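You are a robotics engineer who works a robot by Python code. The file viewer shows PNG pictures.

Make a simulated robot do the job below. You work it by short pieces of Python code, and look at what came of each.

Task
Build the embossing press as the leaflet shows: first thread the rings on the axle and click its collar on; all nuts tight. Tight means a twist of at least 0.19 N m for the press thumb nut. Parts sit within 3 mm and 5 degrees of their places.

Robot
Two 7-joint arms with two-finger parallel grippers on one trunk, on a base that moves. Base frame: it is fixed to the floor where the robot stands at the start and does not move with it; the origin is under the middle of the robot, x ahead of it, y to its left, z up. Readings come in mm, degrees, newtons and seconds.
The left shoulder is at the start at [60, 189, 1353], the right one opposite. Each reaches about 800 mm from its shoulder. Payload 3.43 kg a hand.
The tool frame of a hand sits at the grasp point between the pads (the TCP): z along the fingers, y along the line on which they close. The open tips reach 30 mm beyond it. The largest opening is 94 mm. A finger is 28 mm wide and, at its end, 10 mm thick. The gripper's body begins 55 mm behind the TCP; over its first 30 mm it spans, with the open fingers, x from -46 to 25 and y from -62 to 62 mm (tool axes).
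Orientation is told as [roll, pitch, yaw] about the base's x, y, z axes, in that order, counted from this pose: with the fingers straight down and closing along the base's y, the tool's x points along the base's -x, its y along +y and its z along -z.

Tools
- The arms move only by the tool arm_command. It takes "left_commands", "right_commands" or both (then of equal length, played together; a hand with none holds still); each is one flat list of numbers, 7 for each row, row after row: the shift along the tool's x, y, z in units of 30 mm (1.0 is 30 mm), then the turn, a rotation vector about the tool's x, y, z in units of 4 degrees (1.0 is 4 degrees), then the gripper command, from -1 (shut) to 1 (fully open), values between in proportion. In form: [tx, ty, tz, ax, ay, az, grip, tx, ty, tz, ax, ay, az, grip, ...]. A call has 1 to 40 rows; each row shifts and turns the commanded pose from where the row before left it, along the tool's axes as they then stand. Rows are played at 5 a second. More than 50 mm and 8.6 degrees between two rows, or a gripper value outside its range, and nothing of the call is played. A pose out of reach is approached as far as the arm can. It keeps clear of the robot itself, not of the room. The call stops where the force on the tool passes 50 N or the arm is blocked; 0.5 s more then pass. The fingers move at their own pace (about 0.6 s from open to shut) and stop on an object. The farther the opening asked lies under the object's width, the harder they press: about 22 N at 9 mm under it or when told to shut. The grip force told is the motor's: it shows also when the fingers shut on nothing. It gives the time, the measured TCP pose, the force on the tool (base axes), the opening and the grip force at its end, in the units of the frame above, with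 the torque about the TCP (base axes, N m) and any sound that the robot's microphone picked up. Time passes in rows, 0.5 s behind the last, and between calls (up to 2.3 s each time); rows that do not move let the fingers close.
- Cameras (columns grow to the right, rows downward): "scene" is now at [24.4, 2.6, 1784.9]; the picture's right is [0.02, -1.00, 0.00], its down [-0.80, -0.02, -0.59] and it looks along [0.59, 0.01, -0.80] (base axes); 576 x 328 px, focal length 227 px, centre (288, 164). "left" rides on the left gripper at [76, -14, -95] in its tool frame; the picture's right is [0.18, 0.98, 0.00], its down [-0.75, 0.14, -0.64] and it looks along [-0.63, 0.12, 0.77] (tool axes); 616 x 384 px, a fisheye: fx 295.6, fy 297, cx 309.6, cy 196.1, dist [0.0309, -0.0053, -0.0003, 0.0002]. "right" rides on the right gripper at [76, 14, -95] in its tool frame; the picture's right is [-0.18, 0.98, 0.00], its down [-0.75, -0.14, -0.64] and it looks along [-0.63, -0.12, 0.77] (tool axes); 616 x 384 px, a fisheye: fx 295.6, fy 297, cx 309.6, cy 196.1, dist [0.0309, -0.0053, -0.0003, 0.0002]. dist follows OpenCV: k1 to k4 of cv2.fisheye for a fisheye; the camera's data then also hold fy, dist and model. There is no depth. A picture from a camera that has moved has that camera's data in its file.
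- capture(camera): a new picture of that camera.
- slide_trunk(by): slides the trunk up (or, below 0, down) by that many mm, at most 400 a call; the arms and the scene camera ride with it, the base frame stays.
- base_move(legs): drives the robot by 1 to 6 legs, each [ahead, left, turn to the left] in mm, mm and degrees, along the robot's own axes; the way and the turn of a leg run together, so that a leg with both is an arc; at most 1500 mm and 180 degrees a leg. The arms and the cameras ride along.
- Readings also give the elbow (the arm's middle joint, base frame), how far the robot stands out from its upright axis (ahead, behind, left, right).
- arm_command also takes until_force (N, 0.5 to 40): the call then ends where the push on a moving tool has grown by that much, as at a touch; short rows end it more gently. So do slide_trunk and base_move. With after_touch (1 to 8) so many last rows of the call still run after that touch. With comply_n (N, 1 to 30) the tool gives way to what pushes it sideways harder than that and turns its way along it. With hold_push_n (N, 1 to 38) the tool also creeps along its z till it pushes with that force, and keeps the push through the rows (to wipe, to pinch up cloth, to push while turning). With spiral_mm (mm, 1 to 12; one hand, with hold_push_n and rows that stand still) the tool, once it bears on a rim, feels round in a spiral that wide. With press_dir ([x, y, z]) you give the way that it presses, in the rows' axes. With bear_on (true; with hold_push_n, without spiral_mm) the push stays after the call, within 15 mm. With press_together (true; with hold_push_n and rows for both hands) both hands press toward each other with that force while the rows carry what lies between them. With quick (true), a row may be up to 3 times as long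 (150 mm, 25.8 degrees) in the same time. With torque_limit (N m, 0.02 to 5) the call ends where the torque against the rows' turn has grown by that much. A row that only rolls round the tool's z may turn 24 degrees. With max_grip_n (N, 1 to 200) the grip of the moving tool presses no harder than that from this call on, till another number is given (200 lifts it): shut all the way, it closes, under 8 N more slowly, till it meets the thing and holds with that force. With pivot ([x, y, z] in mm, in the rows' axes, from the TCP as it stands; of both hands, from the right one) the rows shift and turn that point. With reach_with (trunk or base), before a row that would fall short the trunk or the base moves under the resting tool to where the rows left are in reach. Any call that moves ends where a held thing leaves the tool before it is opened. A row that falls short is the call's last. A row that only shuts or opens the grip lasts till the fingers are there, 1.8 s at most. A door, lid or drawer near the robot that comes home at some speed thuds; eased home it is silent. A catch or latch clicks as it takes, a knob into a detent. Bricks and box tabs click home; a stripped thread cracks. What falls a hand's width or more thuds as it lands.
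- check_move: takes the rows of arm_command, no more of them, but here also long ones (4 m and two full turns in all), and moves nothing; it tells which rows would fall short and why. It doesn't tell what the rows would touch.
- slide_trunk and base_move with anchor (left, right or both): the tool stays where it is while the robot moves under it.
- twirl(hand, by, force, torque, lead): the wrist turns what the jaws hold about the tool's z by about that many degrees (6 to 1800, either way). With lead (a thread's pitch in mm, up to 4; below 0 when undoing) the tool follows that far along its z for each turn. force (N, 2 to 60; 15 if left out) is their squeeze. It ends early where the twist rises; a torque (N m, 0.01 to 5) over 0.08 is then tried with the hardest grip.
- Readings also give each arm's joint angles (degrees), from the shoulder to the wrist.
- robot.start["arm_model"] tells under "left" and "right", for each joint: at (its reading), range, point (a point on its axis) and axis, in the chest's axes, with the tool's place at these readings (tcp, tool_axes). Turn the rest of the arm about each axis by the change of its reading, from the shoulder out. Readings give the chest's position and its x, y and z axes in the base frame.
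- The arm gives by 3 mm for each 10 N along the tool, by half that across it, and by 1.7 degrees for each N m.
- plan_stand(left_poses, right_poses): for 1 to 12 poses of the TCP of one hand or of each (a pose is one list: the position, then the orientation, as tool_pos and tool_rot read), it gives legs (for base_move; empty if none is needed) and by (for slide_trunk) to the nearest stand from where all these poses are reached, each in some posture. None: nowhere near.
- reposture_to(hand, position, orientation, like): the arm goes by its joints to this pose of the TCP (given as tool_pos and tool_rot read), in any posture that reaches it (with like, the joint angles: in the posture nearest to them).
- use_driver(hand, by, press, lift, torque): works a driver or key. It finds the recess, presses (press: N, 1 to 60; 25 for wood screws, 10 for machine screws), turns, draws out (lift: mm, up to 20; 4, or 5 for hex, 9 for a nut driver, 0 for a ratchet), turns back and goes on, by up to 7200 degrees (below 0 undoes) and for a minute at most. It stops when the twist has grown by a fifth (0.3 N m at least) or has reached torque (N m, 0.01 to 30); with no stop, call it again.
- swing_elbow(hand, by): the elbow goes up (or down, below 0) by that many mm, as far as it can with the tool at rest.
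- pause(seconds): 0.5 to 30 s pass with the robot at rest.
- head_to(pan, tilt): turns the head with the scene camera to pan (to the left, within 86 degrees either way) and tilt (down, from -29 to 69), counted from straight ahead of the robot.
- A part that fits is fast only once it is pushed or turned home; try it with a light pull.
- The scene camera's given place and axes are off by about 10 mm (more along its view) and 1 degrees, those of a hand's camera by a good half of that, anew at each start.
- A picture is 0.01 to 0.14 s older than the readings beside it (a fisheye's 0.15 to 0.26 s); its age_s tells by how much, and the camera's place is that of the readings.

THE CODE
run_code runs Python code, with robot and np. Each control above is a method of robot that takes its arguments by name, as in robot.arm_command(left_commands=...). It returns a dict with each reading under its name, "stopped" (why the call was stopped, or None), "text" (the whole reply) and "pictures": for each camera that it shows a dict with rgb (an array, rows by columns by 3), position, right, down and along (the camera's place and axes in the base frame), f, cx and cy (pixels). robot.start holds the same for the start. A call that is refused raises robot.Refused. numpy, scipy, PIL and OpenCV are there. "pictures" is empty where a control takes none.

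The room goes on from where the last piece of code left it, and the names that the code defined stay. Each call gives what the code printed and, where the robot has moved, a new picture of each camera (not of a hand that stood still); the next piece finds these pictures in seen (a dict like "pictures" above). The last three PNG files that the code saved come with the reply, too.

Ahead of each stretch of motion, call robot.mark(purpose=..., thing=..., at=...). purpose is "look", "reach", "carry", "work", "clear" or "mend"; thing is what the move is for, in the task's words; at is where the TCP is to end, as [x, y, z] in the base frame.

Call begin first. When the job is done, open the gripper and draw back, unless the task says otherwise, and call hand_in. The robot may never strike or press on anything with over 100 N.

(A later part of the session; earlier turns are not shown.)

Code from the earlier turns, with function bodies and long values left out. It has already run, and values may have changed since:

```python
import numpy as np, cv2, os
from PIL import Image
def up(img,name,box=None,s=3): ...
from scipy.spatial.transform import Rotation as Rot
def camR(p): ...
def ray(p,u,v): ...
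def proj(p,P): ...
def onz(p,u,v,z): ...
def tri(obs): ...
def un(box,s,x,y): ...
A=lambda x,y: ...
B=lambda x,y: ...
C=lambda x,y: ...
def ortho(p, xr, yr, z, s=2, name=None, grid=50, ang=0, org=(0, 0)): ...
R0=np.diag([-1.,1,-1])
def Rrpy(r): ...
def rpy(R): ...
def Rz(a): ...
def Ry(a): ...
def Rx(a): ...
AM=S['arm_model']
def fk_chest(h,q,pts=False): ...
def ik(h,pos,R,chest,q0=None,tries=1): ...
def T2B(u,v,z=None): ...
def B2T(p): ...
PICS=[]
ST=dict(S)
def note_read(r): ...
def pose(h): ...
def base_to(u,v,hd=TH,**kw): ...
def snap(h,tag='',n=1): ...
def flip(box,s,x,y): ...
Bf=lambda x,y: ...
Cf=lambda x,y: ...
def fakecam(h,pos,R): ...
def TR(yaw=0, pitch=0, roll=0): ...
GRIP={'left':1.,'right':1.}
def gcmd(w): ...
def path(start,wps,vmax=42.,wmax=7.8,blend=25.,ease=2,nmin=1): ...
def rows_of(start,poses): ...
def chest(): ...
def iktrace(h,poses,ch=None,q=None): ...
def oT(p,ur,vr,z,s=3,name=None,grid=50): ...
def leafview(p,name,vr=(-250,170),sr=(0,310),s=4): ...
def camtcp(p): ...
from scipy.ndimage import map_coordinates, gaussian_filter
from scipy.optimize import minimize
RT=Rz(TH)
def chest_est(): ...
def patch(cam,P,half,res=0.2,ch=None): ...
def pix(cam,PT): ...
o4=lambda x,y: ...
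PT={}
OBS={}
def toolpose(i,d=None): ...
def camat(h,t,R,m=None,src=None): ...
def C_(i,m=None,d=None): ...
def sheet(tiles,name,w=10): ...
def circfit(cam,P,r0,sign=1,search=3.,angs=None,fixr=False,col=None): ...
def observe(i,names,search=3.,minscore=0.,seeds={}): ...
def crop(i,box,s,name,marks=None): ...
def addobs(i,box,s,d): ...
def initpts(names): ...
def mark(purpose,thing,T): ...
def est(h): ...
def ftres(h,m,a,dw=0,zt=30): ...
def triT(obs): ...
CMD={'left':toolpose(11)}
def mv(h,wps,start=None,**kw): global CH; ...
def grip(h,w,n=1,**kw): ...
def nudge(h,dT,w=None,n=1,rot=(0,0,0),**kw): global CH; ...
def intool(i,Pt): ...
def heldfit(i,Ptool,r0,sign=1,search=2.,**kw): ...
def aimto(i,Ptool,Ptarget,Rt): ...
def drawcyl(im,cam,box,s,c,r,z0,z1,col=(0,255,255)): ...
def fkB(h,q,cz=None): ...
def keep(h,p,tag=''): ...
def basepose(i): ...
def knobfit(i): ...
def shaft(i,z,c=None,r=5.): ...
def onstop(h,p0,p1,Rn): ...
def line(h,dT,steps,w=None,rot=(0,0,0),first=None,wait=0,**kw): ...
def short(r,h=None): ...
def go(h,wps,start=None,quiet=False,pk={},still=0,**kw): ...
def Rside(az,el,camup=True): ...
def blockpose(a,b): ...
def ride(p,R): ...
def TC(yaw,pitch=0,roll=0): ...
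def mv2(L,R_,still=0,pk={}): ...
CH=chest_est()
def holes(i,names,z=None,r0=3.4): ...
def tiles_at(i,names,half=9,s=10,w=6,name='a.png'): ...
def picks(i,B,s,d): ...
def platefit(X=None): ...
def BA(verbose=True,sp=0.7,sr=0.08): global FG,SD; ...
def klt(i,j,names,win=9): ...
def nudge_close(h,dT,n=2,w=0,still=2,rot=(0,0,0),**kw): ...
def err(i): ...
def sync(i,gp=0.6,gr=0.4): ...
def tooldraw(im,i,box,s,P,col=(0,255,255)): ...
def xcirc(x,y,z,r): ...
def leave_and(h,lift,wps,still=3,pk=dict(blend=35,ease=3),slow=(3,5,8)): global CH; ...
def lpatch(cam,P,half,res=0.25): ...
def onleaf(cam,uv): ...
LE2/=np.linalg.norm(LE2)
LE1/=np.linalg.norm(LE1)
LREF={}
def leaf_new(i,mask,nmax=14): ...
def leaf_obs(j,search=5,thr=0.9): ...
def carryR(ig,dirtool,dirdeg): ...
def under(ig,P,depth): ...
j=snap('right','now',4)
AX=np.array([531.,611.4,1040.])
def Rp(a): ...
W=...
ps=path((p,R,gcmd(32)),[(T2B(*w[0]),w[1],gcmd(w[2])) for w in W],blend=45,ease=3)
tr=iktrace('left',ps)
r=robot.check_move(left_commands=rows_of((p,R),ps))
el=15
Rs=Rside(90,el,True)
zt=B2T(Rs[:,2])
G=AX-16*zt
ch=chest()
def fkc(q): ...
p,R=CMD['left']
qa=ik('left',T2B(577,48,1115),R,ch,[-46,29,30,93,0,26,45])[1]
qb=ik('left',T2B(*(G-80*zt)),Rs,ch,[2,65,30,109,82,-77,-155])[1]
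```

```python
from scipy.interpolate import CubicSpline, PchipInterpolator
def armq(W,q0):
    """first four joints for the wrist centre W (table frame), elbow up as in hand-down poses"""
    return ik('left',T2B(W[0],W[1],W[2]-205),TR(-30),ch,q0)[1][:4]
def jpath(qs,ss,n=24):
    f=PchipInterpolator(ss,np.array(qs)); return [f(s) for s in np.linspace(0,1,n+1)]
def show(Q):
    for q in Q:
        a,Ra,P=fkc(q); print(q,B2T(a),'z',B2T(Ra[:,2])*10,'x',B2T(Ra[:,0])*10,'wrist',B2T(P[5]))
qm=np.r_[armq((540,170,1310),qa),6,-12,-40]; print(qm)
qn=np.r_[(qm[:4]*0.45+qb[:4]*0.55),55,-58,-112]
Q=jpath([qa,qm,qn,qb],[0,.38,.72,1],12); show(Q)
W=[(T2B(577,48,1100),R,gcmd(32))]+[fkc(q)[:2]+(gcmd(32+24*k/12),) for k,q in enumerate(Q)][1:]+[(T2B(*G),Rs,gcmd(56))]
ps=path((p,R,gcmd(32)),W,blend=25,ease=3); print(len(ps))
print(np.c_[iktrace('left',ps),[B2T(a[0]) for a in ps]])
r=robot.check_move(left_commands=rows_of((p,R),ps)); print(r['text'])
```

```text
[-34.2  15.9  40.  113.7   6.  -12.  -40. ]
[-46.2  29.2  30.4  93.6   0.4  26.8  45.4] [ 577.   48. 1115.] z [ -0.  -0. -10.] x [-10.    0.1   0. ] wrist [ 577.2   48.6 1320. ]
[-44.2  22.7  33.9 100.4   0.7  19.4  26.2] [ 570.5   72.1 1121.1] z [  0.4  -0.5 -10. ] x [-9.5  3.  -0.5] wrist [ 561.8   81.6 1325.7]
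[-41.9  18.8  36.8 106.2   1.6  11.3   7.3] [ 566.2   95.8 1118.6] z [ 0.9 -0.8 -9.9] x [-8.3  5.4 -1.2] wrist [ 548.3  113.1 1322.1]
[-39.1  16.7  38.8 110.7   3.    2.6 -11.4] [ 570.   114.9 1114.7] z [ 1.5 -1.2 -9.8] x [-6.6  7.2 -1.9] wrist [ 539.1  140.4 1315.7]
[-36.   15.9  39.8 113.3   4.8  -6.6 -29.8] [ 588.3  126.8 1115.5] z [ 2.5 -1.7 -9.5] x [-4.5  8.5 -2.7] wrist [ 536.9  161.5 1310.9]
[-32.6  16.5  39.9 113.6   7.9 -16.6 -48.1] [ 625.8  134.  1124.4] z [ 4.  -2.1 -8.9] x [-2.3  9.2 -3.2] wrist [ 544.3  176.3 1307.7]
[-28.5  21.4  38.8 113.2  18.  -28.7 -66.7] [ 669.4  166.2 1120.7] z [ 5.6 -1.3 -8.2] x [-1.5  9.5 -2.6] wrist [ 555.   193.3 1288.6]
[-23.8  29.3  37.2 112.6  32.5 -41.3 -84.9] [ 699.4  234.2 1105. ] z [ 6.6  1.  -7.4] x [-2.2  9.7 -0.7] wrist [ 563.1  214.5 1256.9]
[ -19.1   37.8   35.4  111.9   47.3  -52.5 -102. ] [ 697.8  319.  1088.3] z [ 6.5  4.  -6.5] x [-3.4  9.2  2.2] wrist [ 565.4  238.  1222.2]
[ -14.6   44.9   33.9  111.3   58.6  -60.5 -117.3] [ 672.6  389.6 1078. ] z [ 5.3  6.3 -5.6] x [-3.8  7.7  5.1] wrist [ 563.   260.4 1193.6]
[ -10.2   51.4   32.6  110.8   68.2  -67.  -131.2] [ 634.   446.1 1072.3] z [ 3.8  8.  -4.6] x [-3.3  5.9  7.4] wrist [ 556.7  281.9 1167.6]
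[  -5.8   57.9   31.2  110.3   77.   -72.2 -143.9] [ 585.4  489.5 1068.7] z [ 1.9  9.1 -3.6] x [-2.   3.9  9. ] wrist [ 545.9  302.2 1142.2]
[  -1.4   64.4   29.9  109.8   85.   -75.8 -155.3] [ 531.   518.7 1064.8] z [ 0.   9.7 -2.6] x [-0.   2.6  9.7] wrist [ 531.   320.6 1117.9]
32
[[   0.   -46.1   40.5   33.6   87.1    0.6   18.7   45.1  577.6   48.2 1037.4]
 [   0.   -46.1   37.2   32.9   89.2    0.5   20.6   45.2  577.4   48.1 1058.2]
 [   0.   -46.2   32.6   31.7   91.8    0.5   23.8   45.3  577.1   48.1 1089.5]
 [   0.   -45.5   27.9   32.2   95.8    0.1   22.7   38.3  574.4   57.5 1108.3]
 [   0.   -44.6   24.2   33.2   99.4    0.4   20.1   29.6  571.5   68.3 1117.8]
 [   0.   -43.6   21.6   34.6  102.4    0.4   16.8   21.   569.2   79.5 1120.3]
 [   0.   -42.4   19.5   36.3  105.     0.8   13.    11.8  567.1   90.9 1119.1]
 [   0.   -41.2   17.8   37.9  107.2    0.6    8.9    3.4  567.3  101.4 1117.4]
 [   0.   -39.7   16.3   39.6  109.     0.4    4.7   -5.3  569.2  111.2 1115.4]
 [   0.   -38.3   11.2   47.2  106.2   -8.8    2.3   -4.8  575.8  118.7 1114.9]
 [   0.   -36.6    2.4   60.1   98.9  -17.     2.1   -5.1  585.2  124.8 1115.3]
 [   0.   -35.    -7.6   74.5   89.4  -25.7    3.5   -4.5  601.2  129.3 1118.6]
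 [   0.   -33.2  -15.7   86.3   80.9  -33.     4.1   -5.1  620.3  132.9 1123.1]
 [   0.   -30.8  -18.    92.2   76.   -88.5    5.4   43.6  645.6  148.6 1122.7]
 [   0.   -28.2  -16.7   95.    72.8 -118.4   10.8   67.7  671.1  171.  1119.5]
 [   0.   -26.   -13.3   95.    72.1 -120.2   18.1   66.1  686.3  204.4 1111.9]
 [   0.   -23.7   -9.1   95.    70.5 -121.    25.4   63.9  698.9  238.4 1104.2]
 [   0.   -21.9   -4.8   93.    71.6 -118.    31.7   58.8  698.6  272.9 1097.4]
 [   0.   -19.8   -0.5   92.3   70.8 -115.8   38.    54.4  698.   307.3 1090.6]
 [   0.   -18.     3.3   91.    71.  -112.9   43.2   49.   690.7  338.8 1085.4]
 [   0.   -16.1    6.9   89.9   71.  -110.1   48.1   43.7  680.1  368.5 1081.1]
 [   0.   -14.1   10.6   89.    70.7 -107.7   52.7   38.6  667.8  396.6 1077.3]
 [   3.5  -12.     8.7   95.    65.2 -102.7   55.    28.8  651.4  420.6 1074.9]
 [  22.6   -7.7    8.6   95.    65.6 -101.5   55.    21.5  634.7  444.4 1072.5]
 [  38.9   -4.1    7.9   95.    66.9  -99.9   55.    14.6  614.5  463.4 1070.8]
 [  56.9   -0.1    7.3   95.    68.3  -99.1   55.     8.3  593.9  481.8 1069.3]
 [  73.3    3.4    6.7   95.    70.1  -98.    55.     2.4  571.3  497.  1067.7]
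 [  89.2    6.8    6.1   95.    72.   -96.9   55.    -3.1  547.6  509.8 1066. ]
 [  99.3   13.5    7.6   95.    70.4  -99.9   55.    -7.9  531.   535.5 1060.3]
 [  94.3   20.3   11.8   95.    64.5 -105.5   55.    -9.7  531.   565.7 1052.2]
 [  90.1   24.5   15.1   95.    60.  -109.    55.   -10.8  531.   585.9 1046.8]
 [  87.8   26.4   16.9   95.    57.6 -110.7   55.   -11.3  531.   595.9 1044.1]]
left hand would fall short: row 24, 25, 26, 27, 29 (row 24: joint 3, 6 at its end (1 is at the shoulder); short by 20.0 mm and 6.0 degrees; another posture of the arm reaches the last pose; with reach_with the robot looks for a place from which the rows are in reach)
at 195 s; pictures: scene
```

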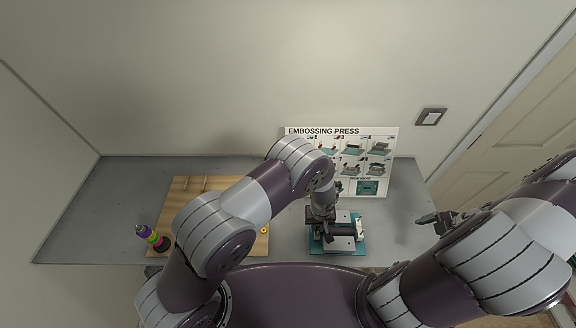

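```python
el=10; Rs=Rside(90,el,True); zt=B2T(Rs[:,2]); G=AX-16*zt
qb=ik('left',T2B(*(G-80*zt+[0,0,8])),Rs,ch,[2,65,30,109,82,-77,-155])[1]; print(qb)
def cand(tilt=0,n=14):
    qm=np.r_[armq((545,190,1300),qa),0,-24,-62]
    qn=np.r_[(qm[:4]*0.45+qb[:4]*0.55),50,-62,-118]
    Q=jpath([qa,qm,qn,qb],[0,.42,.74,1],n); W=[(T2B(577,48,1100),R,gcmd(32))]
    for k,q in enumerate(Q):
        if k==0: continue
        a,Ra,_=fkc(q); w=np.sin(np.pi*k/n)
        W.append((a,Rot.from_rotvec(RT@np.radians([tilt*w,0,0])).as_matrix()@Ra,gcmd(32+24*k/n)))
    W.append((T2B(*G),Rs,gcmd(56)))
    return Q,path((p,R,gcmd(32)),W,blend=15,ease=3)
Q,ps=cand(); show(Q); print(len(ps))
for tilt in (-6,-4,-2,-1,0,1,2,4,6,9):
    Q,ps=cand(tilt); r=robot.check_move(left_commands=rows_of((p,R),ps)); print(tilt,r['text'][:130], iktrace('left',ps)[-1])
```

```text
[  -2.9   67.9   29.7  106.6   88.4  -79.7 -155.5]
[-46.2  29.2  30.4  93.6   0.4  26.8  45.4] [ 577.   48. 1115.] z [ -0.  -0. -10.] x [-10.    0.1   0. ] wrist [ 577.2   48.6 1320. ]
[-43.7  23.8  33.8  99.2   0.2  18.1  24.4] [ 580.3   68.2 1118.1] z [  0.6  -0.6 -10. ] x [-9.4  3.2 -0.8] wrist [ 567.2   80.8 1322.3]
[-41.1  20.2  36.7 104.1   0.1   9.4   4.4] [ 583.1   88.2 1116.4] z [ 1.3 -1.1 -9.9] x [-7.9  5.9 -1.7] wrist [ 557.3  110.6 1318.5]
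[-38.4  18.1  38.9 108.2   0.    0.7 -14.4] [ 588.1  106.1 1113.5] z [ 1.9 -1.5 -9.7] x [-5.8  7.8 -2.4] wrist [ 548.8  137.  1312.3]
[-35.6  17.1  40.4 111.2   0.   -7.9 -32.1] [ 597.9  120.4 1112.4] z [ 2.7 -1.9 -9.4] x [-3.4  9.  -2.8] wrist [ 543.   159.4 1306. ]
[-32.7  16.7  41.3 113.1   0.  -16.5 -48.5] [ 615.5  130.4 1116.3] z [ 3.6 -2.3 -9. ] x [-1.   9.5 -2.8] wrist [ 541.5  177.6 1301.5]
[-29.7  16.7  41.5 113.7   0.1 -25.  -63.8] [ 643.4  136.3 1128.2] z [ 4.8 -2.7 -8.4] x [ 1.2  9.6 -2.4] wrist [ 545.9  191.6 1299.9]
[-26.6  19.7  40.8 113.3   5.5 -34.  -77.7] [ 677.2  155.5 1132.2] z [ 6.  -2.4 -7.6] x [ 2.   9.7 -1.5] wrist [ 554.1  204.3 1288.7]
[-23.2  26.3  39.3 112.4  17.3 -43.3 -90.5] [ 706.5  202.  1119.7] z [ 7.1 -0.8 -7. ] x [ 1.1  9.9 -0. ] wrist [ 561.8  218.3 1264. ]
[ -19.8   34.4   37.4  111.2   31.8  -52.  -102.5] [ 717.4  270.7 1098.8] z [ 7.4  1.8 -6.5] x [-0.7  9.8  1.9] wrist [ 565.9  234.3 1232. ]
[ -16.3   42.4   35.6  110.1   45.8  -59.7 -113.9] [ 704.3  343.  1080.7] z [ 6.8  4.5 -5.8] x [-2.2  8.8  4.2] wrist [ 565.4  251.3 1200.4]
[ -13.    48.9   34.1  109.2   56.9  -65.8 -125.1] [ 677.1  402.6 1071. ] z [ 5.6  6.6 -5. ] x [-2.8  7.2  6.3] wrist [ 562.   268.1 1174.5]
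[  -9.6   55.2   32.6  108.3   67.6  -71.3 -135.8] [ 637.1  452.9 1065.6] z [ 4.   8.2 -4.1] x [-2.6  5.3  8.1] wrist [ 555.3  284.6 1149.3]
[  -6.3   61.5   31.2  107.5   78.1  -76.  -145.9] [ 587.2  491.6 1063.7] z [ 2.1  9.3 -3. ] x [-1.7  3.3  9.3] wrist [ 544.9  300.4 1124.4]
[  -2.9   67.9   29.7  106.6   88.4  -79.7 -155.5] [ 531.   516.9 1064.7] z [ 0.   9.8 -1.7] x [-0.   1.7  9.8] wrist [ 531.   315.  1100.2]
35
-6 left hand would fall short: row 16, 17, 18, 19, 20 (row 16: joint 2, 7 at its end (1 is at the shoulder); short by 15.0 mm and 8.0 [   0.    17.    48.    73.1   67.2   71.6  -82.5 -172. ]
-4 left hand would fall short: row 16, 17, 18, 19 (row 16: joint 2, 7 at its end (1 is at the shoulder); short by 14.0 mm and 7.0 deg [   0.    17.    48.    73.1   67.2   71.6  -82.5 -172. ]
-2 left hand would fall short: row 16, 17, 18 (row 16: joint 2 at its end (1 is at the shoulder); short by 15.0 mm and 7.0 degrees; a [   0.    17.    48.    73.1   67.2   71.6  -82.5 -172. ]
-1 left hand would fall short: row 16 (row 16: joint 2 at its end (1 is at the shoulder); short by 15.0 mm and 7.0 degrees; another p [   0.    17.    50.8   67.7   71.9   71.4  -83.2 -170. ]
0 left hand would fall short: row 16 (row 16: joint 2 at its end (1 is at the shoulder); short by 16.0 mm and 8.0 degrees; another p [   0.    17.    66.9   38.2   94.9   70.6  -86.3 -161. ]
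1 left hand would fall short: row 26, 27, 28, 29, 30, 31, 32 (row 26: joint 3, 6 at its end (1 is at the shoulder); short by 21.0 mm [ 112.4   27.4   17.9   95.    55.4 -111.6   55.   -12.3]
2 left hand would fall short: row 26, 27, 28, 29, 30, 31, 32 (row 26: joint 3, 6 at its end (1 is at the shoulder); short by 30.0 mm [ 112.4   27.4   17.9   95.    55.4 -111.6   55.   -12.3]
4 left hand would fall short: row 26, 27, 28, 29, 30, 31, 32 (row 26: joint 3, 6 at its end (1 is at the shoulder); short by 32.0 mm [ 112.4   27.4   17.9   95.    55.4 -111.6   55.   -12.3]
6 left hand would fall short: row 25, 26, 27, 28, 29, 30, 32 (row 25: joint 3, 6 at its end (1 is at the shoulder); short by 11.0 mm [ 112.4   27.4   17.9   95.    55.4 -111.6   55.   -12.3]
9 left hand would fall short: row 25, 26, 27, 28, 29, 30, 32 (row 25: joint 3, 6 at its end (1 is at the shoulder); short by 21.0 mm [ 112.4   27.4   17.9   95.    55.4 -111.6   55.   -12.3]
at 195 s; pictures: scene
```

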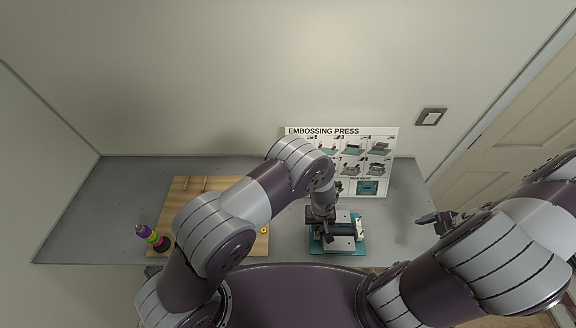

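```python
S1=(560,170,1150); R1=TR(-55)
qa=ik('left',T2B(*S1),R1,ch,[-30,13,37,113,0,16,-20])[1]
S2=G-85*zt+[0,0,30]
qb=ik('left',T2B(*S2),Rs,ch,[-2,64,30,107,86,-80,-155])[1]; print(S2)
show([qa+s*(qb-qa) for s in np.linspace(0,1,11)])
def rpy(Rm): return Rot.from_matrix(Rm@R0.T).as_euler('xyz',degrees=True)
print(rpy(pose('left')[1]),ST['left_tool_rot'],rpy(Rs))
```

```text
[ 531.   511.9 1087.5]
[-32.   11.   35.2 113.7   0.1  20.1 -23.2] [ 560.  170. 1150.] z [  0.   0. -10.] x [-5.7  8.2 -0. ] wrist [ 560.1  170.  1355. ]
[-29.2  16.2  34.7 113.4   9.1  10.2 -36.5] [ 583.8  166.8 1127.2] z [ 0.7 -0.7 -9.9] x [-5.4  8.3 -1. ] wrist [ 568.8  181.6 1331.1]
[-26.4  21.4  34.3 113.   18.    0.2 -49.8] [ 610.7  176.7 1105.8] z [ 1.7 -0.9 -9.8] x [-5.1  8.4 -1.6] wrist [ 575.2  194.5 1306.9]
[-23.7  26.6  33.9 112.6  27.   -9.7 -63.1] [ 636.1  200.8 1085.8] z [ 2.8 -0.4 -9.6] x [-4.8  8.6 -1.7] wrist [ 579.2  208.4 1282.6]
[-20.9  31.7  33.4 112.2  36.  -19.6 -76.4] [ 655.4  238.2 1068. ] z [ 3.6  0.7 -9.3] x [-4.6  8.8 -1.1] wrist [ 580.6  223.2 1258.3]
[-18.1  36.9  33.  111.9  44.9 -29.6 -89.7] [ 664.3  285.9 1053.9] z [ 4.2  2.3 -8.8] x [-4.6  8.9  0.2] wrist [ 579.2  238.4 1234.2]
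[ -15.3   42.1   32.5  111.5   53.9  -39.5 -103. ] [ 660.3  339.8 1045.2] z [ 4.2  4.2 -8.1] x [-4.6  8.6  2.1] wrist [ 575.   253.8 1210.5]
[ -12.5   47.2   32.1  111.1   62.8  -49.4 -116.3] [ 642.6  394.4 1043.5] z [ 3.6  6.1 -7. ] x [-4.4  7.8  4.5] wrist [ 568.1  269.  1187.4]
[  -9.7   52.4   31.7  110.7   71.8  -59.3 -129.6] [ 612.7  444.4 1050. ] z [ 2.7  7.8 -5.6] x [-3.7  6.2  6.9] wrist [ 558.4  283.6 1165. ]
[  -6.9   57.6   31.2  110.4   80.7  -69.3 -142.8] [ 573.9  484.7 1065. ] z [ 1.4  9.1 -3.8] x [-2.3  4.1  8.8] wrist [ 546.   297.4 1143.5]
[  -4.2   62.8   30.8  110.    89.7  -79.2 -156.1] [ 531.   511.9 1087.5] z [ 0.   9.8 -1.7] x [-0.   1.7  9.8] wrist [ 531.   310.  1123.1]
[ -0.1   0.1 -16.8] [-0.1, 0.1, -16.8] [  -0.    80.  -106.5]
at 195 s; pictures: none, as the robot has not moved
```

```python
np.set_printoptions(precision=2,suppress=True,linewidth=200)
mark('clear','white block',(577,48,1110))
grip('left',32,1)
mark('reach','axle',G)
r=leave_and('left',1112,[(S1,R1,56)],still=0,pk=dict(blend=45,ease=2))
def repo(h,P,Rm,like):
    global CH
    r=note_read(robot.reposture_to(hand=h,position=[float(a) for a in T2B(*P)],orientation=[float(a) for a in rpy(Rm)],like=[float(a) for a in like])); short(r,h)
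    CH=chest_est(); CMD[h]=(T2B(*P),Rm) if r['stopped'] is None else est(h)
    f,Rf=fkB(h,ST[h+'_joint angles']); print('  aim',np.array(P),'fk',B2T(f),'rot err',np.degrees(RT.T@Rot.from_matrix(Rf@Rm.T).as_rotvec())); return r
r=repo('left',S2,Rs,qb)
i=snap('left','pre axle',4); print(i,err(i))
box=np.array([158,20,458,320]); im=crop(i,box,3,None)
for r_,z0,z1 in [(18,990.7,1094.7),(12,1096,1112),(29,948.2,960),(5,1112,1134)]: drawcyl(im,C_(i),box[:2],3,AX,r_,z0,z1)
Image.fromarray(im).save('a.png')
```

```text
t 195.2 stopped: None |  | chest z 1356.6
left T=[ 580.32   46.75 1028.9 ] rot=[-0.1  0.2 -0.3] F(T)=[ 0.11  0.34 -0.3 ] M(T)=[-0.02  0.    0.02] w=32.6 gf=0.0 q=[-46.1, 41.9, 33.7, 86.1, 0.6, 18.3, 45.1]
rows 14
t 198.4 stopped: None |  | chest z 1356.7
left T=[ 561.01  170.04 1152.9 ] rot=[ -0.2  -0.1 -55.1] F(T)=[0.04 0.22 1.1 ] M(T)=[ 0.01 -0.02 -0.02] w=55.9 gf=0.0 q=[-32.3, 10.3, 35.3, 113.7, 0.2, 20.6, -23.2]
t 201.0 stopped: None |  | chest z 1356.3
left T=[ 530.98  511.89 1086.9 ] rot=[ -1.2  79.8 -91. ] F(T)=[-0.09  0.29 -0.4 ] M(T)=[ 0.01  0.01 -0.02] w=55.9 gf=0.1 q=[-4.7, 63.3, 29.8, 110.9, 90.1, -78.7, -155.7]
  aim [ 531.    511.93 1087.54] fk [ 529.91  510.74 1087.73] rot err [-0.17  0.12  0.07]
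89 (array([-0.45, -0.64, -0.33]), array([-0.18,  0.16,  0.09]))
at 201 s; pictures: scene, left, a.png
```

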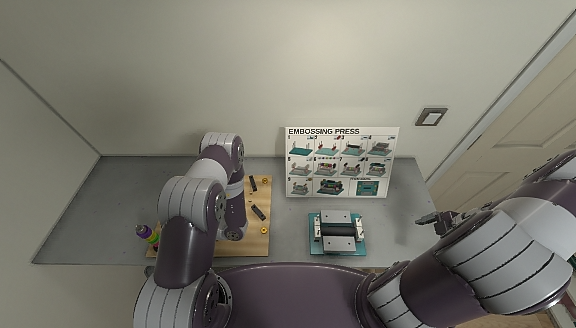

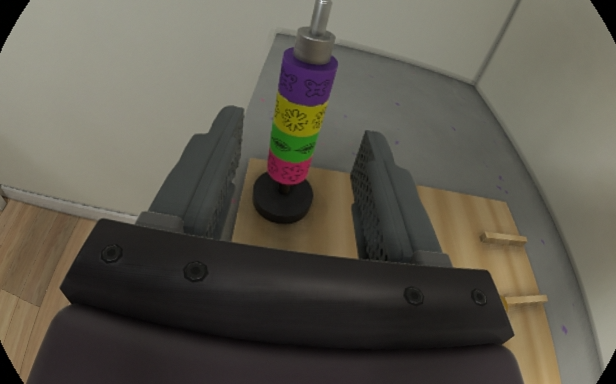

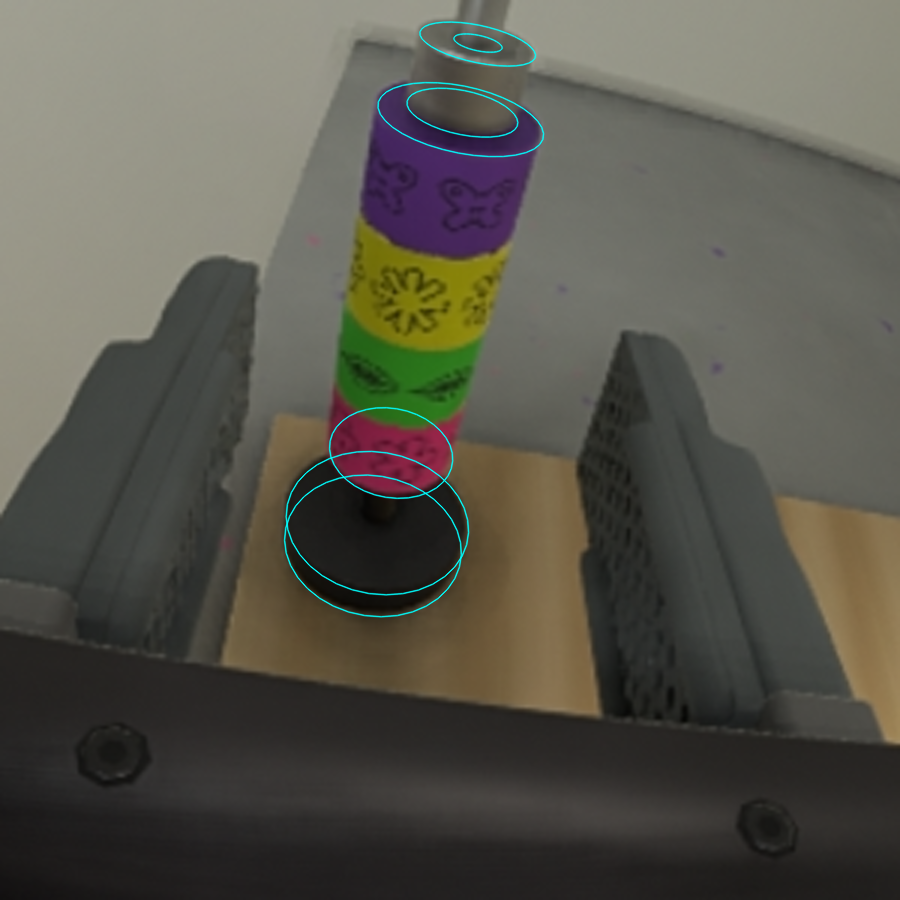

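```python
r=mv('left',[(G-40*zt+[0.3,0,6],Rs),(G+[0.3,1.2,0.3],Rs)],pk=dict(blend=30,ease=4),still=3)
i=snap('left','at axle',4); print(i,err(i))
box=np.array([158,0,458,300]); im=crop(i,box,3,None)
for r_,z0,z1 in [(18,990.7,1016.7),(18,1042.7,1068.7),(18,1094.7,1094.7),(12,1096,1112),(29,948.2,960)]: drawcyl(im,C_(i),box[:2],3,AX,r_,z0,z1)
Image.fromarray(im).save('a.png'); print(intool(i,AX))
```

```text
rows 9
t 202.9 stopped: None |  | chest z 1356.3
left T=[ 532.21  596.1  1043.9 ] rot=[ -0.8  79.9 -90.7] F(T)=[-0.11  0.38  0.  ] M(T)=[-0.03 -0.04 -0.03] w=55.9 gf=0.0 q=[16.7, 71.6, 28.9, 101.8, 70.8, -86.8, -158.7]
  aim [ 531.3   596.84 1043.08] fk [ 530.71  594.99 1045.06] rot err [-0.05  0.05  0.06]
90 (array([ 0.31, -1.34,  1.42]), array([-0.08,  0.06,  0.08]))
[-1.65 -0.58 16.44]
at 203 s; pictures: scene, left, a.png
```

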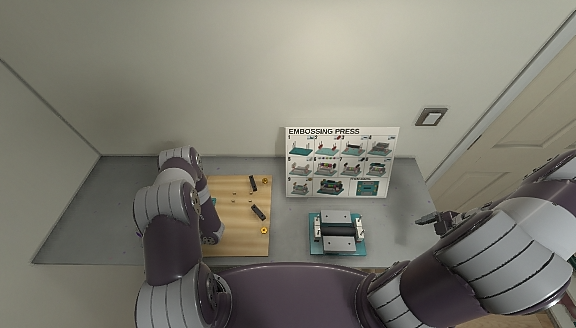

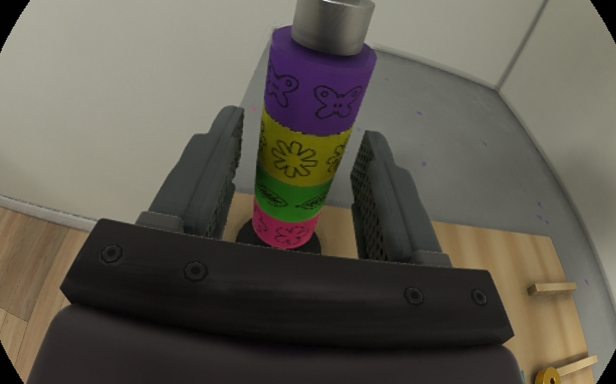

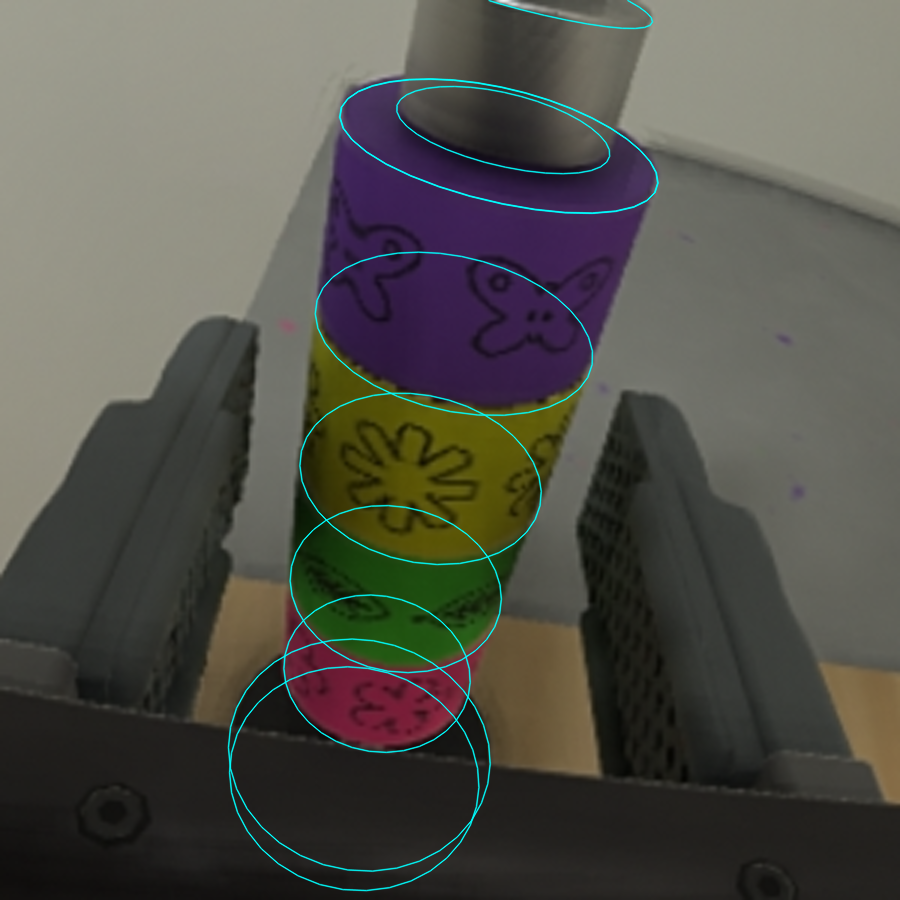

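```python
nudge_close('left',(-0.5,0.8,-0.5),1)
ig=snap('left','axle held',4); print(ig,err(ig))
cam=C_(ig)
def ringfit(cam,c0,z0=990.7):
    """fit axis place and height from the rings' boundaries (near arcs) and side edges"""
    I=gaussian_filter(cam['rgb'].astype(float),(1,1,0))
    def samp(P):
        u=proj(cam,P@RT.T); return np.stack([map_coordinates(I[...,k],[u[:,1],u[:,0]],order=1) for k in range(3)],1)
    a=np.radians(np.arange(-150,-29,4))
    def sc(x):
        s=0
        for k in (1,2,3):
            z=z0+x[2]+26*k; C=np.c_[x[0]+18*np.cos(a),x[1]+18*np.sin(a),np.full(len(a),z)]
            s+=np.linalg.norm(samp(C+[0,0,.7])-samp(C-[0,0,.7]),axis=1).mean()
        o=B2T(cam['position']); v=x[:2]-o[:2]; d=np.linalg.norm(v); b=np.arctan2(-v[1],-v[0]); zz=np.arange(1045,1093,1.5)
        for sg in (-1,1):
            t=b+sg*np.arccos(18/d); n=np.array([np.cos(t),np.sin(t),0]); C=np.c_[np.full(len(zz),x[0]),np.full(len(zz),x[1]),zz]+18*n
            s+=1.5*np.linalg.norm(samp(C+.4*n)-samp(C-.4*n),axis=1).mean()
        return -s
    best=min((sc(np.array([c0[0]+dx,c0[1]+dy,dz])),dx,dy,dz) for dx in np.arange(-1.5,1.6,.5) for dy in np.arange(-3,3.1,.5) for dz in np.arange(-2,2.1,.5))
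    r=minimize(sc,[c0[0]+best[1],c0[1]+best[2],best[3]],method='Nelder-Mead',options=dict(xatol=.01,initial_simplex=np.array([c0[0]+best[1],c0[1]+best[2],best[3]])+np.r_[np.zeros((1,3)),.3*np.eye(3)])); return r.x,r.fun
for k in (89,90,ig): print(k,ringfit(C_(k),AX))
x,_=ringfit(cam,AX)
box=np.array([158,0,458,300]); im=crop(ig,box,3,None)
for r_,z0,z1 in [(18,990.7,1016.7),(18,1042.7,1068.7),(18,1094.7,1094.7),(12,1096,1112)]: drawcyl(im,cam,box[:2],3,x,r_,z0+x[2],z1+x[2])
Image.fromarray(im).save('a.png')
```

```text
t 204.0 stopped: None |  | chest z 1356.3
left T=[ 530.9   597.38 1044.2 ] rot=[  0.6  79.9 -89.2] F(T)=[ 0.53 -0.37  0.4 ] M(T)=[-0.    0.08  0.02] w=35.2 gf=21.7 q=[17.0, 71.8, 28.9, 101.6, 70.6, -86.9, -158.6]
91 (array([ 0.03, -0.92,  1.5 ]), array([-0.05, -0.09,  0.14]))
89 (array([530.41, 612.82,  -0.23]), np.float64(-202.59798316210083))
90 (array([530.97, 612.21,   0.37]), np.float64(-285.8071720883597))
91 (array([530.68, 612.96,   0.45]), np.float64(-216.15159752686856))
at 204 s; pictures: scene, left, a.png
```

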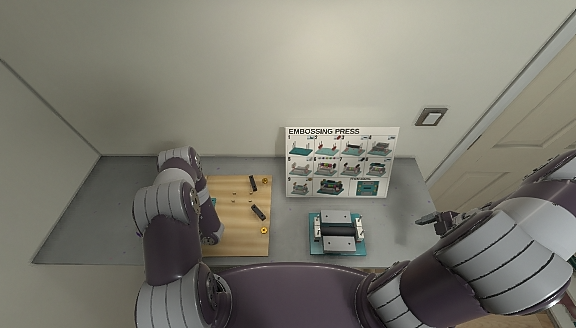

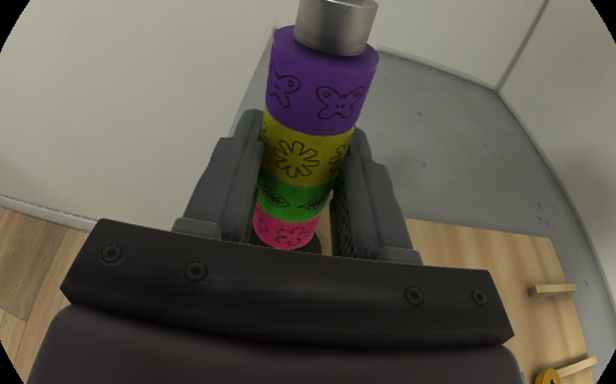

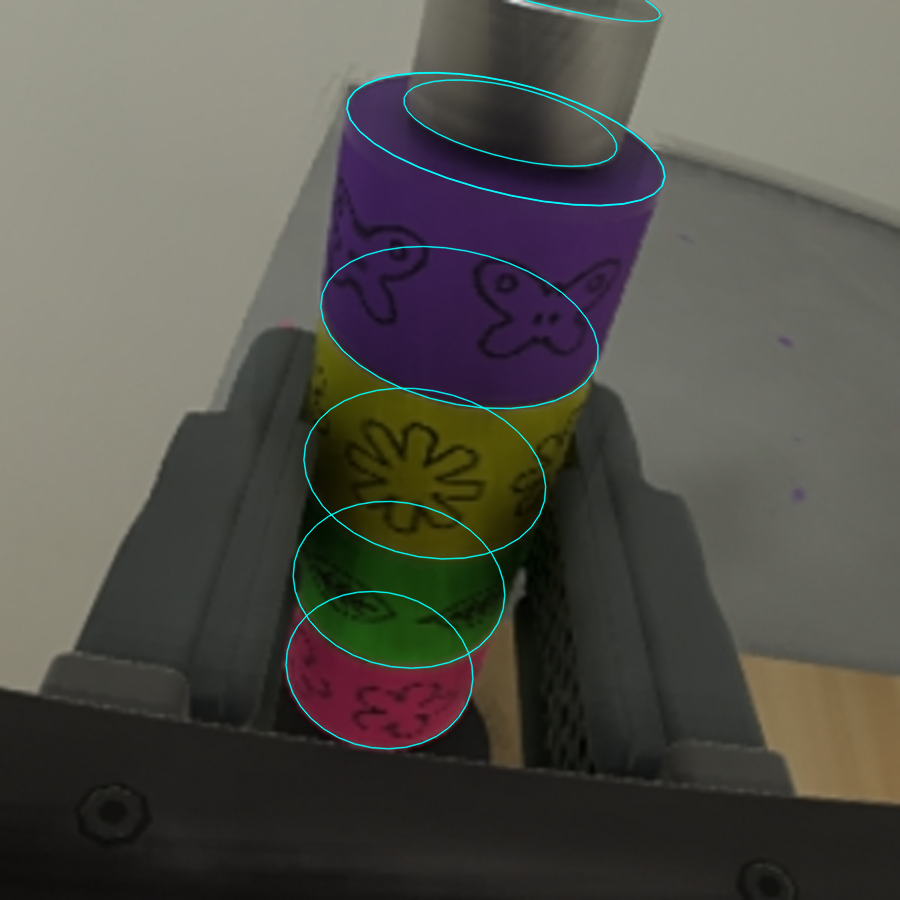

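```python
AXc=np.array([530.8,612.6,1048.3]); HA=intool(ig,AXc); Rg=toolpose(ig)[1]; DA=Rg.T@np.array([0,0,1.]); print(HA,DA)
pc,pyaw=platefit()[:2]
Rt=Rz(pyaw)@Rot.from_rotvec(RT@np.radians([-90,0,0])).as_matrix()@Rg; print('axis',B2T(Rt@DA),'tool z',B2T(Rt[:,2]))
ZA=1009.3; final=np.r_[pc,ZA]-B2T(Rt@HA); print('final tcp',final)
ch=chest(); qn=np.array(ST['left_joint angles'])
rods=np.array([PT[n] for n in ('rLN','rLF','rRN','rRF')])
def axle_pts():
    a=np.radians(np.arange(0,360,20)); e1=np.cross(DA,[0,1,0]); e1/=np.linalg.norm(e1); e2=np.cross(DA,e1); out=[]
    for s,r_ in [(-100,29),(-88,29),(-57,18),(-30,18),(0,18),(30,18),(47,18),(64,12),(86,5)]: out.append(HA+s*DA+r_*(np.cos(a)[:,None]*e1+np.sin(a)[:,None]*e2))
    return np.vstack(out)
AP=axle_pts()
def swing(L,E,qe0):
    qa=ik('left',T2B(*L),Rs,ch,qn)[1]; e,qb=ik('left',T2B(*E),Rt,ch,qe0); print(qa,qb,e)
    for s in np.linspace(0,1,13):
        a,Ra,P=fkc(qa+s*(qb-qa)); X=(a+AP@Ra.T)@RT; d=np.linalg.norm(X[:,None]-rods[None],axis=2).min()
        print('%.2f'%s,B2T(a),'lowest',X[X[:,2].argmin()],'rod tips %.0f'%d,'max u %.0f'%X[:,0].max())
    return qb
L=np.array([535,575,1125.]); E=final+[0,25,120]
qe=swing(L,E,[-50,35,28,85,-20,25,-25])
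print(iktrace('left',[(T2B(*(E+s*(final-E))),Rt,0) for s in np.linspace(0,1,6)],q=qe))
```

```text
[ 6.93  0.02 14.9 ] [ 0.98  0.   -0.17]
axis [0.01 1.   0.  ] tool z [-0.   -0.17 -0.98]
final tcp [ 576.8   -31.32 1025.18]
[  11.43   56.25   28.42  116.33   75.7   -84.73 -159.42] [-48.23  25.48  33.1   87.92  15.4   27.   -55.8 ] 0.000311115510510331
0.00 [ 535.  575. 1125.] lowest [ 559.98  576.46 1029.18] rod tips 514 max u 563
0.08 [ 582.43  547.09 1100.25] lowest [579.43 560.97 997.66] rod tips 471 max u 631
0.17 [ 628.56  507.06 1080.36] lowest [650.43 507.01 977.92] rod tips 417 max u 690
0.25 [ 669.38  455.98 1066.14] lowest [702.57 433.42 969.39] rod tips 361 max u 738
0.33 [ 701.39  396.12 1057.9 ] lowest [739.24 352.08 970.73] rod tips 301 max u 772
0.42 [ 722.    330.65 1055.48] lowest [758.72 268.02 979.98] rod tips 242 max u 791
0.50 [ 729.83  263.33 1058.37] lowest [761.08 186.05 994.95] rod tips 185 max u 794
0.58 [ 724.8   197.99 1065.8 ] lowest [ 757.68  112.63 1013.22] rod tips 135 max u 782
0.67 [ 708.11  138.12 1076.93] lowest [ 731.64   45.46 1032.29] rod tips 98 max u 759
0.75 [ 681.98   86.51 1090.97] lowest [ 694.44    1.58 1050.86] rod tips 74 max u 726
0.83 [ 649.3    44.94 1107.26] lowest [ 652.99  -41.6  1068.85] rod tips 45 max u 688
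0.92 [ 613.23   14.11 1125.38] lowest [ 618.96  -71.71 1084.95] rod tips 39 max u 646
1.00 [ 576.8    -6.32 1145.18] lowest [ 575.55 -102.09 1100.3 ] rod tips 53 max u 604
[[  0.   -48.23  25.48  33.1   87.92  15.4   27.   -55.8 ]
 [  0.   -48.71  29.    34.13  85.73  16.65  24.66 -56.74]
 [  0.   -49.18  32.72  34.99  83.22  17.95  22.6  -57.72]
 [  0.   -49.64  36.64  35.66  80.41  19.27  20.85 -58.69]
 [  0.   -50.09  40.78  36.1   77.31  20.52  19.4  -59.6 ]
 [  0.   -50.53  45.13  36.26  73.96  21.63  18.24 -60.35]]
at 204 s; pictures: none, as the robot has not moved
```

```python
LP=np.array([PT[n] for n in LREF]); print(LP.min(0),LP.max(0),LE1,LE2); LN=np.cross(LE1,LE2); LN=LN*np.sign(-LN[0]); print(LN)
def swing(L,E,qe0,RL=None):
    RL=Rs if RL is None else RL
    qa=ik('left',T2B(*L),RL,ch,qn)[1]; e,qb=ik('left',T2B(*E),Rt,ch,qe0); print(qa,qb,e)
    for s in np.linspace(0,1,13):
        a,Ra,P=fkc(qa+s*(qb-qa)); X=(a+AP@Ra.T)@RT; d=np.linalg.norm(X[:,None]-rods[None],axis=2).min()
        print('%.2f'%s,B2T(a),'lowest',X[X[:,2].argmin()],'rod tips %.0f'%d,'max u %.0f'%X[:,0].max(),'leaflet plane %.0f'%((X-LP.mean(0))@LN).min())
    return qb
L=np.array([515,545,1175.]); E=final+[0,10,115]
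qe=swing(L,E,[-50,35,28,85,15,25,-55])
```

```text
[ 737.21 -260.96  814.11] [ 945.71   32.92 1016.35] [0.52 0.   0.85] [0.02 1.   0.  ]
[-0.85  0.02  0.52]
[   4.31   46.73   28.32  127.8    82.05  -82.48 -157.07] [-49.63  30.35  27.68  88.49  15.12  26.76 -54.18] 1.4889902469198404e-05
0.00 [ 515.  545. 1175.] lowest [ 539.98  546.46 1079.18] rod tips 486 max u 543 leaflet plane 250
0.08 [ 560.21  518.01 1142.25] lowest [ 563.95  538.06 1039.51] rod tips 439 max u 608 leaflet plane 180
0.17 [ 604.73  478.95 1115.06] lowest [ 625.92  477.2  1012.49] rod tips 383 max u 666 leaflet plane 120
0.25 [ 644.53  428.98 1094.35] lowest [676.74 404.42 997.76] rod tips 324 max u 713 leaflet plane 73
0.33 [ 676.12  370.47 1080.47] lowest [712.8  324.45 993.83] rod tips 264 max u 746 leaflet plane 41
0.42 [ 696.97  306.65 1073.21] lowest [732.45 242.29 998.58] rod tips 205 max u 765 leaflet plane 26
0.50 [ 705.79  241.22 1071.94] lowest [ 735.85  162.58 1009.61] rod tips 151 max u 769 leaflet plane 26
0.58 [ 702.58  177.92 1075.74] lowest [ 734.37   91.64 1024.01] rod tips 106 max u 760 leaflet plane 40
0.67 [ 688.6   120.08 1083.61] lowest [ 711.2    26.81 1039.78] rod tips 80 max u 739 leaflet plane 64
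0.75 [ 666.12   70.25 1094.6 ] lowest [ 677.76  -15.07 1055.06] rod tips 59 max u 710 leaflet plane 96
0.83 [ 638.     29.95 1107.94] lowest [ 651.09  -56.1  1069.78] rod tips 37 max u 676 leaflet plane 133
0.92 [ 607.28   -0.38 1123.19] lowest [ 612.61  -86.28 1082.86] rod tips 33 max u 640 leaflet plane 170
1.00 [ 576.8   -21.32 1140.18] lowest [ 575.55 -117.09 1095.3 ] rod tips 48 max u 604 leaflet plane 206
at 204 s; pictures: none, as the robot has not moved
```

```python
RL=Rot.from_rotvec(RT@np.radians([0,0,-18])).as_matrix()@Rot.from_rotvec(RT@np.radians([-28,0,0])).as_matrix()@Rs
L=np.array([565,470,1140.]); E=final+[0,10,115]
qe=swing(L,E,[-50,35,28,85,15,25,-55],RL)
p,R=CMD['left']; g=GRIP['left']
ps=[(p+[0,0,z],R,g) for z in (3,8,16)]
ps+=path(ps[-1],[(p+RT@[0,-5,60],R,g),(T2B(*L),RL,g)],blend=40,ease=2)
tr=iktrace('left',ps)
for a,t in zip(ps,tr):
    X=(a[0]+AP@a[1].T)@RT; print(t,B2T(a[0]),X[X[:,2].argmin()])
print(robot.check_move(left_commands=rows_of((p,R),ps))['text'])
```

```text
[  -3.19   36.39   23.18  137.02   64.1   -57.81 -161.03] [-49.63  30.35  27.68  88.49  15.12  26.76 -54.18] 1.4889902469198404e-05
0.00 [ 565.  470. 1140.] lowest [ 563.25  465.05 1034.36] rod tips 367 max u 595 leaflet plane 195
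0.08 [ 598.22  430.92 1121.28] lowest [ 598.22  410.08 1017.85] rod tips 316 max u 628 leaflet plane 151
0.17 [ 626.55  386.56 1107.07] lowest [ 634.41  348.52 1008.97] rod tips 262 max u 662 leaflet plane 117
0.25 [ 648.71  338.38 1097.23] lowest [ 660.73  284.62 1007.24] rod tips 210 max u 687 leaflet plane 95
0.33 [ 663.86  288.04 1091.49] lowest [ 676.88  220.85 1011.19] rod tips 159 max u 703 leaflet plane 83
0.42 [ 671.68  237.29 1089.43] lowest [ 683.28  159.35 1019.26] rod tips 112 max u 710 leaflet plane 81
0.50 [ 672.31  187.81 1090.57] lowest [ 680.91  101.85 1030.  ] rod tips 68 max u 708 leaflet plane 87
0.58 [ 666.33  141.1  1094.4 ] lowest [ 671.1    49.58 1042.12] rod tips 42 max u 700 leaflet plane 99
0.67 [ 654.7    98.37 1100.46] lowest [ 655.4     3.36 1054.59] rod tips 46 max u 687 leaflet plane 117
0.75 [ 638.61   60.48 1108.32] lowest [ 635.66  -24.4  1066.32] rod tips 41 max u 669 leaflet plane 137
0.83 [ 619.4    27.9  1117.67] lowest [ 623.08  -57.81 1076.76] rod tips 37 max u 649 leaflet plane 160
0.92 [ 598.4     0.72 1128.32] lowest [ 599.24  -84.52 1086.3 ] rod tips 36 max u 626 leaflet plane 183
1.00 [ 576.8   -21.32 1140.18] lowest [ 575.55 -117.09 1095.3 ] rod tips 48 max u 604 leaflet plane 206
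[   0.     17.16   71.52   28.87  101.83   70.33  -87.11 -158.86] [ 530.8   597.64 1045.58] [555.78 599.1  949.76]
[   0.     17.16   70.54   28.94  102.76   70.33  -87.11 -158.84] [ 530.8   597.64 1050.58] [555.78 599.1  954.76]
[   0.     17.16   68.96   29.04  104.24   70.33  -87.11 -158.84] [ 530.8   597.64 1058.58] [555.78 599.1  962.76]
[   0.     16.84   66.63   29.16  106.45   70.62  -87.   -158.8 ] [ 530.8   596.29 1070.49] [555.78 597.75 974.67]
[   0.     15.93   61.83   29.22  111.03   71.16  -86.38 -158.92] [ 531.22  592.17 1094.01] [541.07 634.78 997.99]
[   0.     11.45   55.38   29.31  117.96   70.48  -81.32 -158.66] [ 537.48  568.7  1109.89] [ 538.3   604.39 1010.32]
[   0.      7.09   50.25   28.95  123.33   69.16  -75.71 -158.62] [ 544.36  544.02 1117.41] [ 545.52  569.78 1014.83]
[   0.      3.14   45.17   28.03  128.19   67.61  -69.91 -159.07] [ 551.24  519.35 1124.94] [ 552.09  534.94 1020.33]
[   0.     -0.3    40.19   26.58  132.48   65.96  -63.9  -160.01] [ 558.12  494.67 1132.47] [ 557.99  499.98 1026.83]
[   0.     -2.29   36.97   25.35  134.99   64.85  -59.76 -160.91] [ 562.71  478.23 1137.49] [ 561.56  476.68 1031.74]
[   0.     -3.19   35.4    24.66  136.15   64.32  -57.65 -161.44] [ 565.  470. 1140.] [ 563.25  465.05 1034.36]
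every row is in reach
at 204 s; pictures: scene
```

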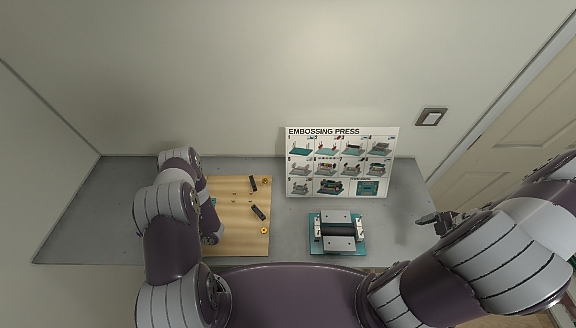

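```python
mark('carry','axle',final)
r=note_read(robot.arm_command(left_commands=rows_of((p,R),ps))); short(r,'left'); CMD['left']=ps[-1][:2]; CH=chest_est()
assert r['stopped'] is None and r['left_grip_width']>33
E=final+[0,3,112]
r=repo('left',E,Rt,qe)
i=snap('left','axle over press',4); print(i,err(i))
j=snap('right','now',4); up(PICS[j]['rgb'][::-1,::-1].copy(),'c.png',(160,20,460,260),3)
```

```text
t 206.7 stopped: None |  | chest z 1356.3
left T=[ 565.49  471.11 1141.  ] rot=[  -0.4   52.2 -108.5] F(T)=[-1.08 -0.22 -2.2 ] M(T)=[-0.01  0.01  0.  ] w=35.2 gf=21.8 q=[-3.4, 34.8, 25.2, 136.2, 64.7, -57.7, -161.6]
Traceback (most recent call last):
  File "code108", line 5, in <module>
    r=repo('left',E,Rt,qe)
  File "code102", line 8, in repo
    r=note_read(robot.reposture_to(hand=h,position=[float(a) for a in T2B(*P)],orientation=[float(a) for a in rpy(Rm)],like=[float(a) for a in like])); short(r,h)
                ~~~~~~~~~~~~~~~~~~^^^^^^^^^^^^^^^^^^^^^^^^^^^^^^^^^^^^^^^^^^^^^^^^^^^^^^^^^^^^^^^^^^^^^^^^^^^^^^^^^^^^^^^^^^^^^^^^^^^^^^^^^^^^^^^^^^^
Refused: it found no way there; nothing moved
at 207 s; pictures: scene, left
```

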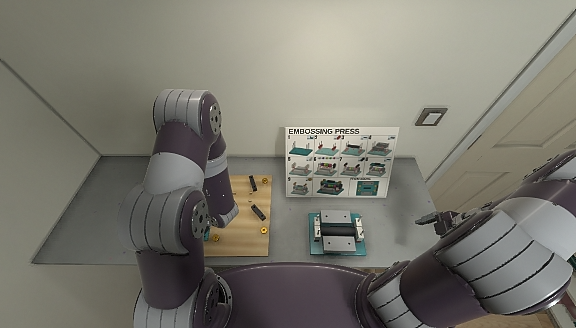

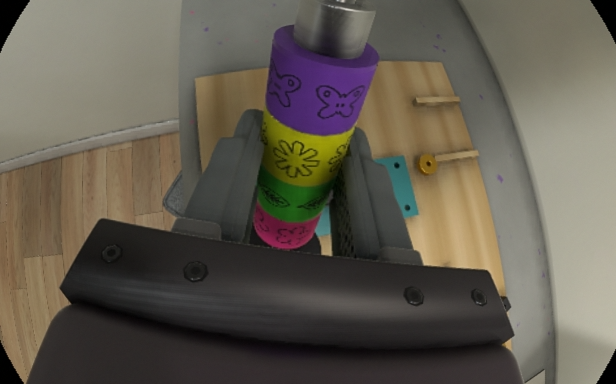

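```python
qn=np.array(ST['left_joint angles']); ch=chest()
E=final+[0,3,138]
qe=swing(L,E,qe,RL)
r=repo('left',E,Rt,qe)
i=snap('left','axle over press',4); print(i,err(i))
j=snap('right','now',4); up(PICS[j]['rgb'][::-1,::-1].copy(),'c.png',(160,20,460,260),3)
```

```text
[  -3.17   35.03   25.23  135.88   64.33  -57.62 -161.51] [-50.28  28.73  25.81  88.4   13.35  30.15 -51.57] 2.388060129295041e-05
0.00 [ 565.  470. 1140.] lowest [ 563.25  465.05 1034.36] rod tips 367 max u 595 leaflet plane 195
0.08 [ 599.92  429.68 1121.82] lowest [ 600.43  408.2  1018.53] rod tips 314 max u 630 leaflet plane 150
0.17 [ 629.64  383.73 1108.61] lowest [ 638.23  344.47 1011.06] rod tips 259 max u 665 leaflet plane 115
0.25 [ 652.74  333.77 1100.2 ] lowest [ 665.43  278.36 1011.32] rod tips 205 max u 692 leaflet plane 93
0.33 [ 668.32  281.66 1096.23] lowest [ 681.75  212.6  1017.6 ] rod tips 154 max u 708 leaflet plane 83
0.42 [ 676.05  229.32 1096.2 ] lowest [ 687.71  149.53 1028.16] rod tips 107 max u 714 leaflet plane 82
0.50 [ 676.16  178.61 1099.55] lowest [ 684.47   90.97 1041.39] rod tips 66 max u 712 leaflet plane 90
0.58 [ 669.37  131.13 1105.68] lowest [ 673.55   38.21 1055.87] rod tips 50 max u 702 leaflet plane 104
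0.67 [ 656.79   88.15 1114.07] lowest [ 656.96    4.06 1070.41] rod tips 58 max u 688 leaflet plane 124
0.75 [ 639.8    50.52 1124.26] lowest [ 636.08  -35.14 1083.94] rod tips 52 max u 670 leaflet plane 146
0.83 [ 619.88   18.64 1135.94] lowest [ 622.86  -67.63 1096.16] rod tips 51 max u 648 leaflet plane 170
0.92 [ 598.46   -7.52 1148.92] lowest [ 598.86  -93.04 1107.47] rod tips 57 max u 626 leaflet plane 194
1.00 [ 576.8   -28.32 1163.18] lowest [ 575.69 -112.09 1118.3 ] rod tips 71 max u 604 leaflet plane 218
Traceback (most recent call last):
  File "code109", line 4, in <module>
    r=repo('left',E,Rt,qe)
  File "code102", line 8, in repo
    r=note_read(robot.reposture_to(hand=h,position=[float(a) for a in T2B(*P)],orientation=[float(a) for a in rpy(Rm)],like=[float(a) for a in like])); short(r,h)
                ~~~~~~~~~~~~~~~~~~^^^^^^^^^^^^^^^^^^^^^^^^^^^^^^^^^^^^^^^^^^^^^^^^^^^^^^^^^^^^^^^^^^^^^^^^^^^^^^^^^^^^^^^^^^^^^^^^^^^^^^^^^^^^^^^^^^^
Refused: it found no way there; nothing moved
at 207 s; pictures: scene
```

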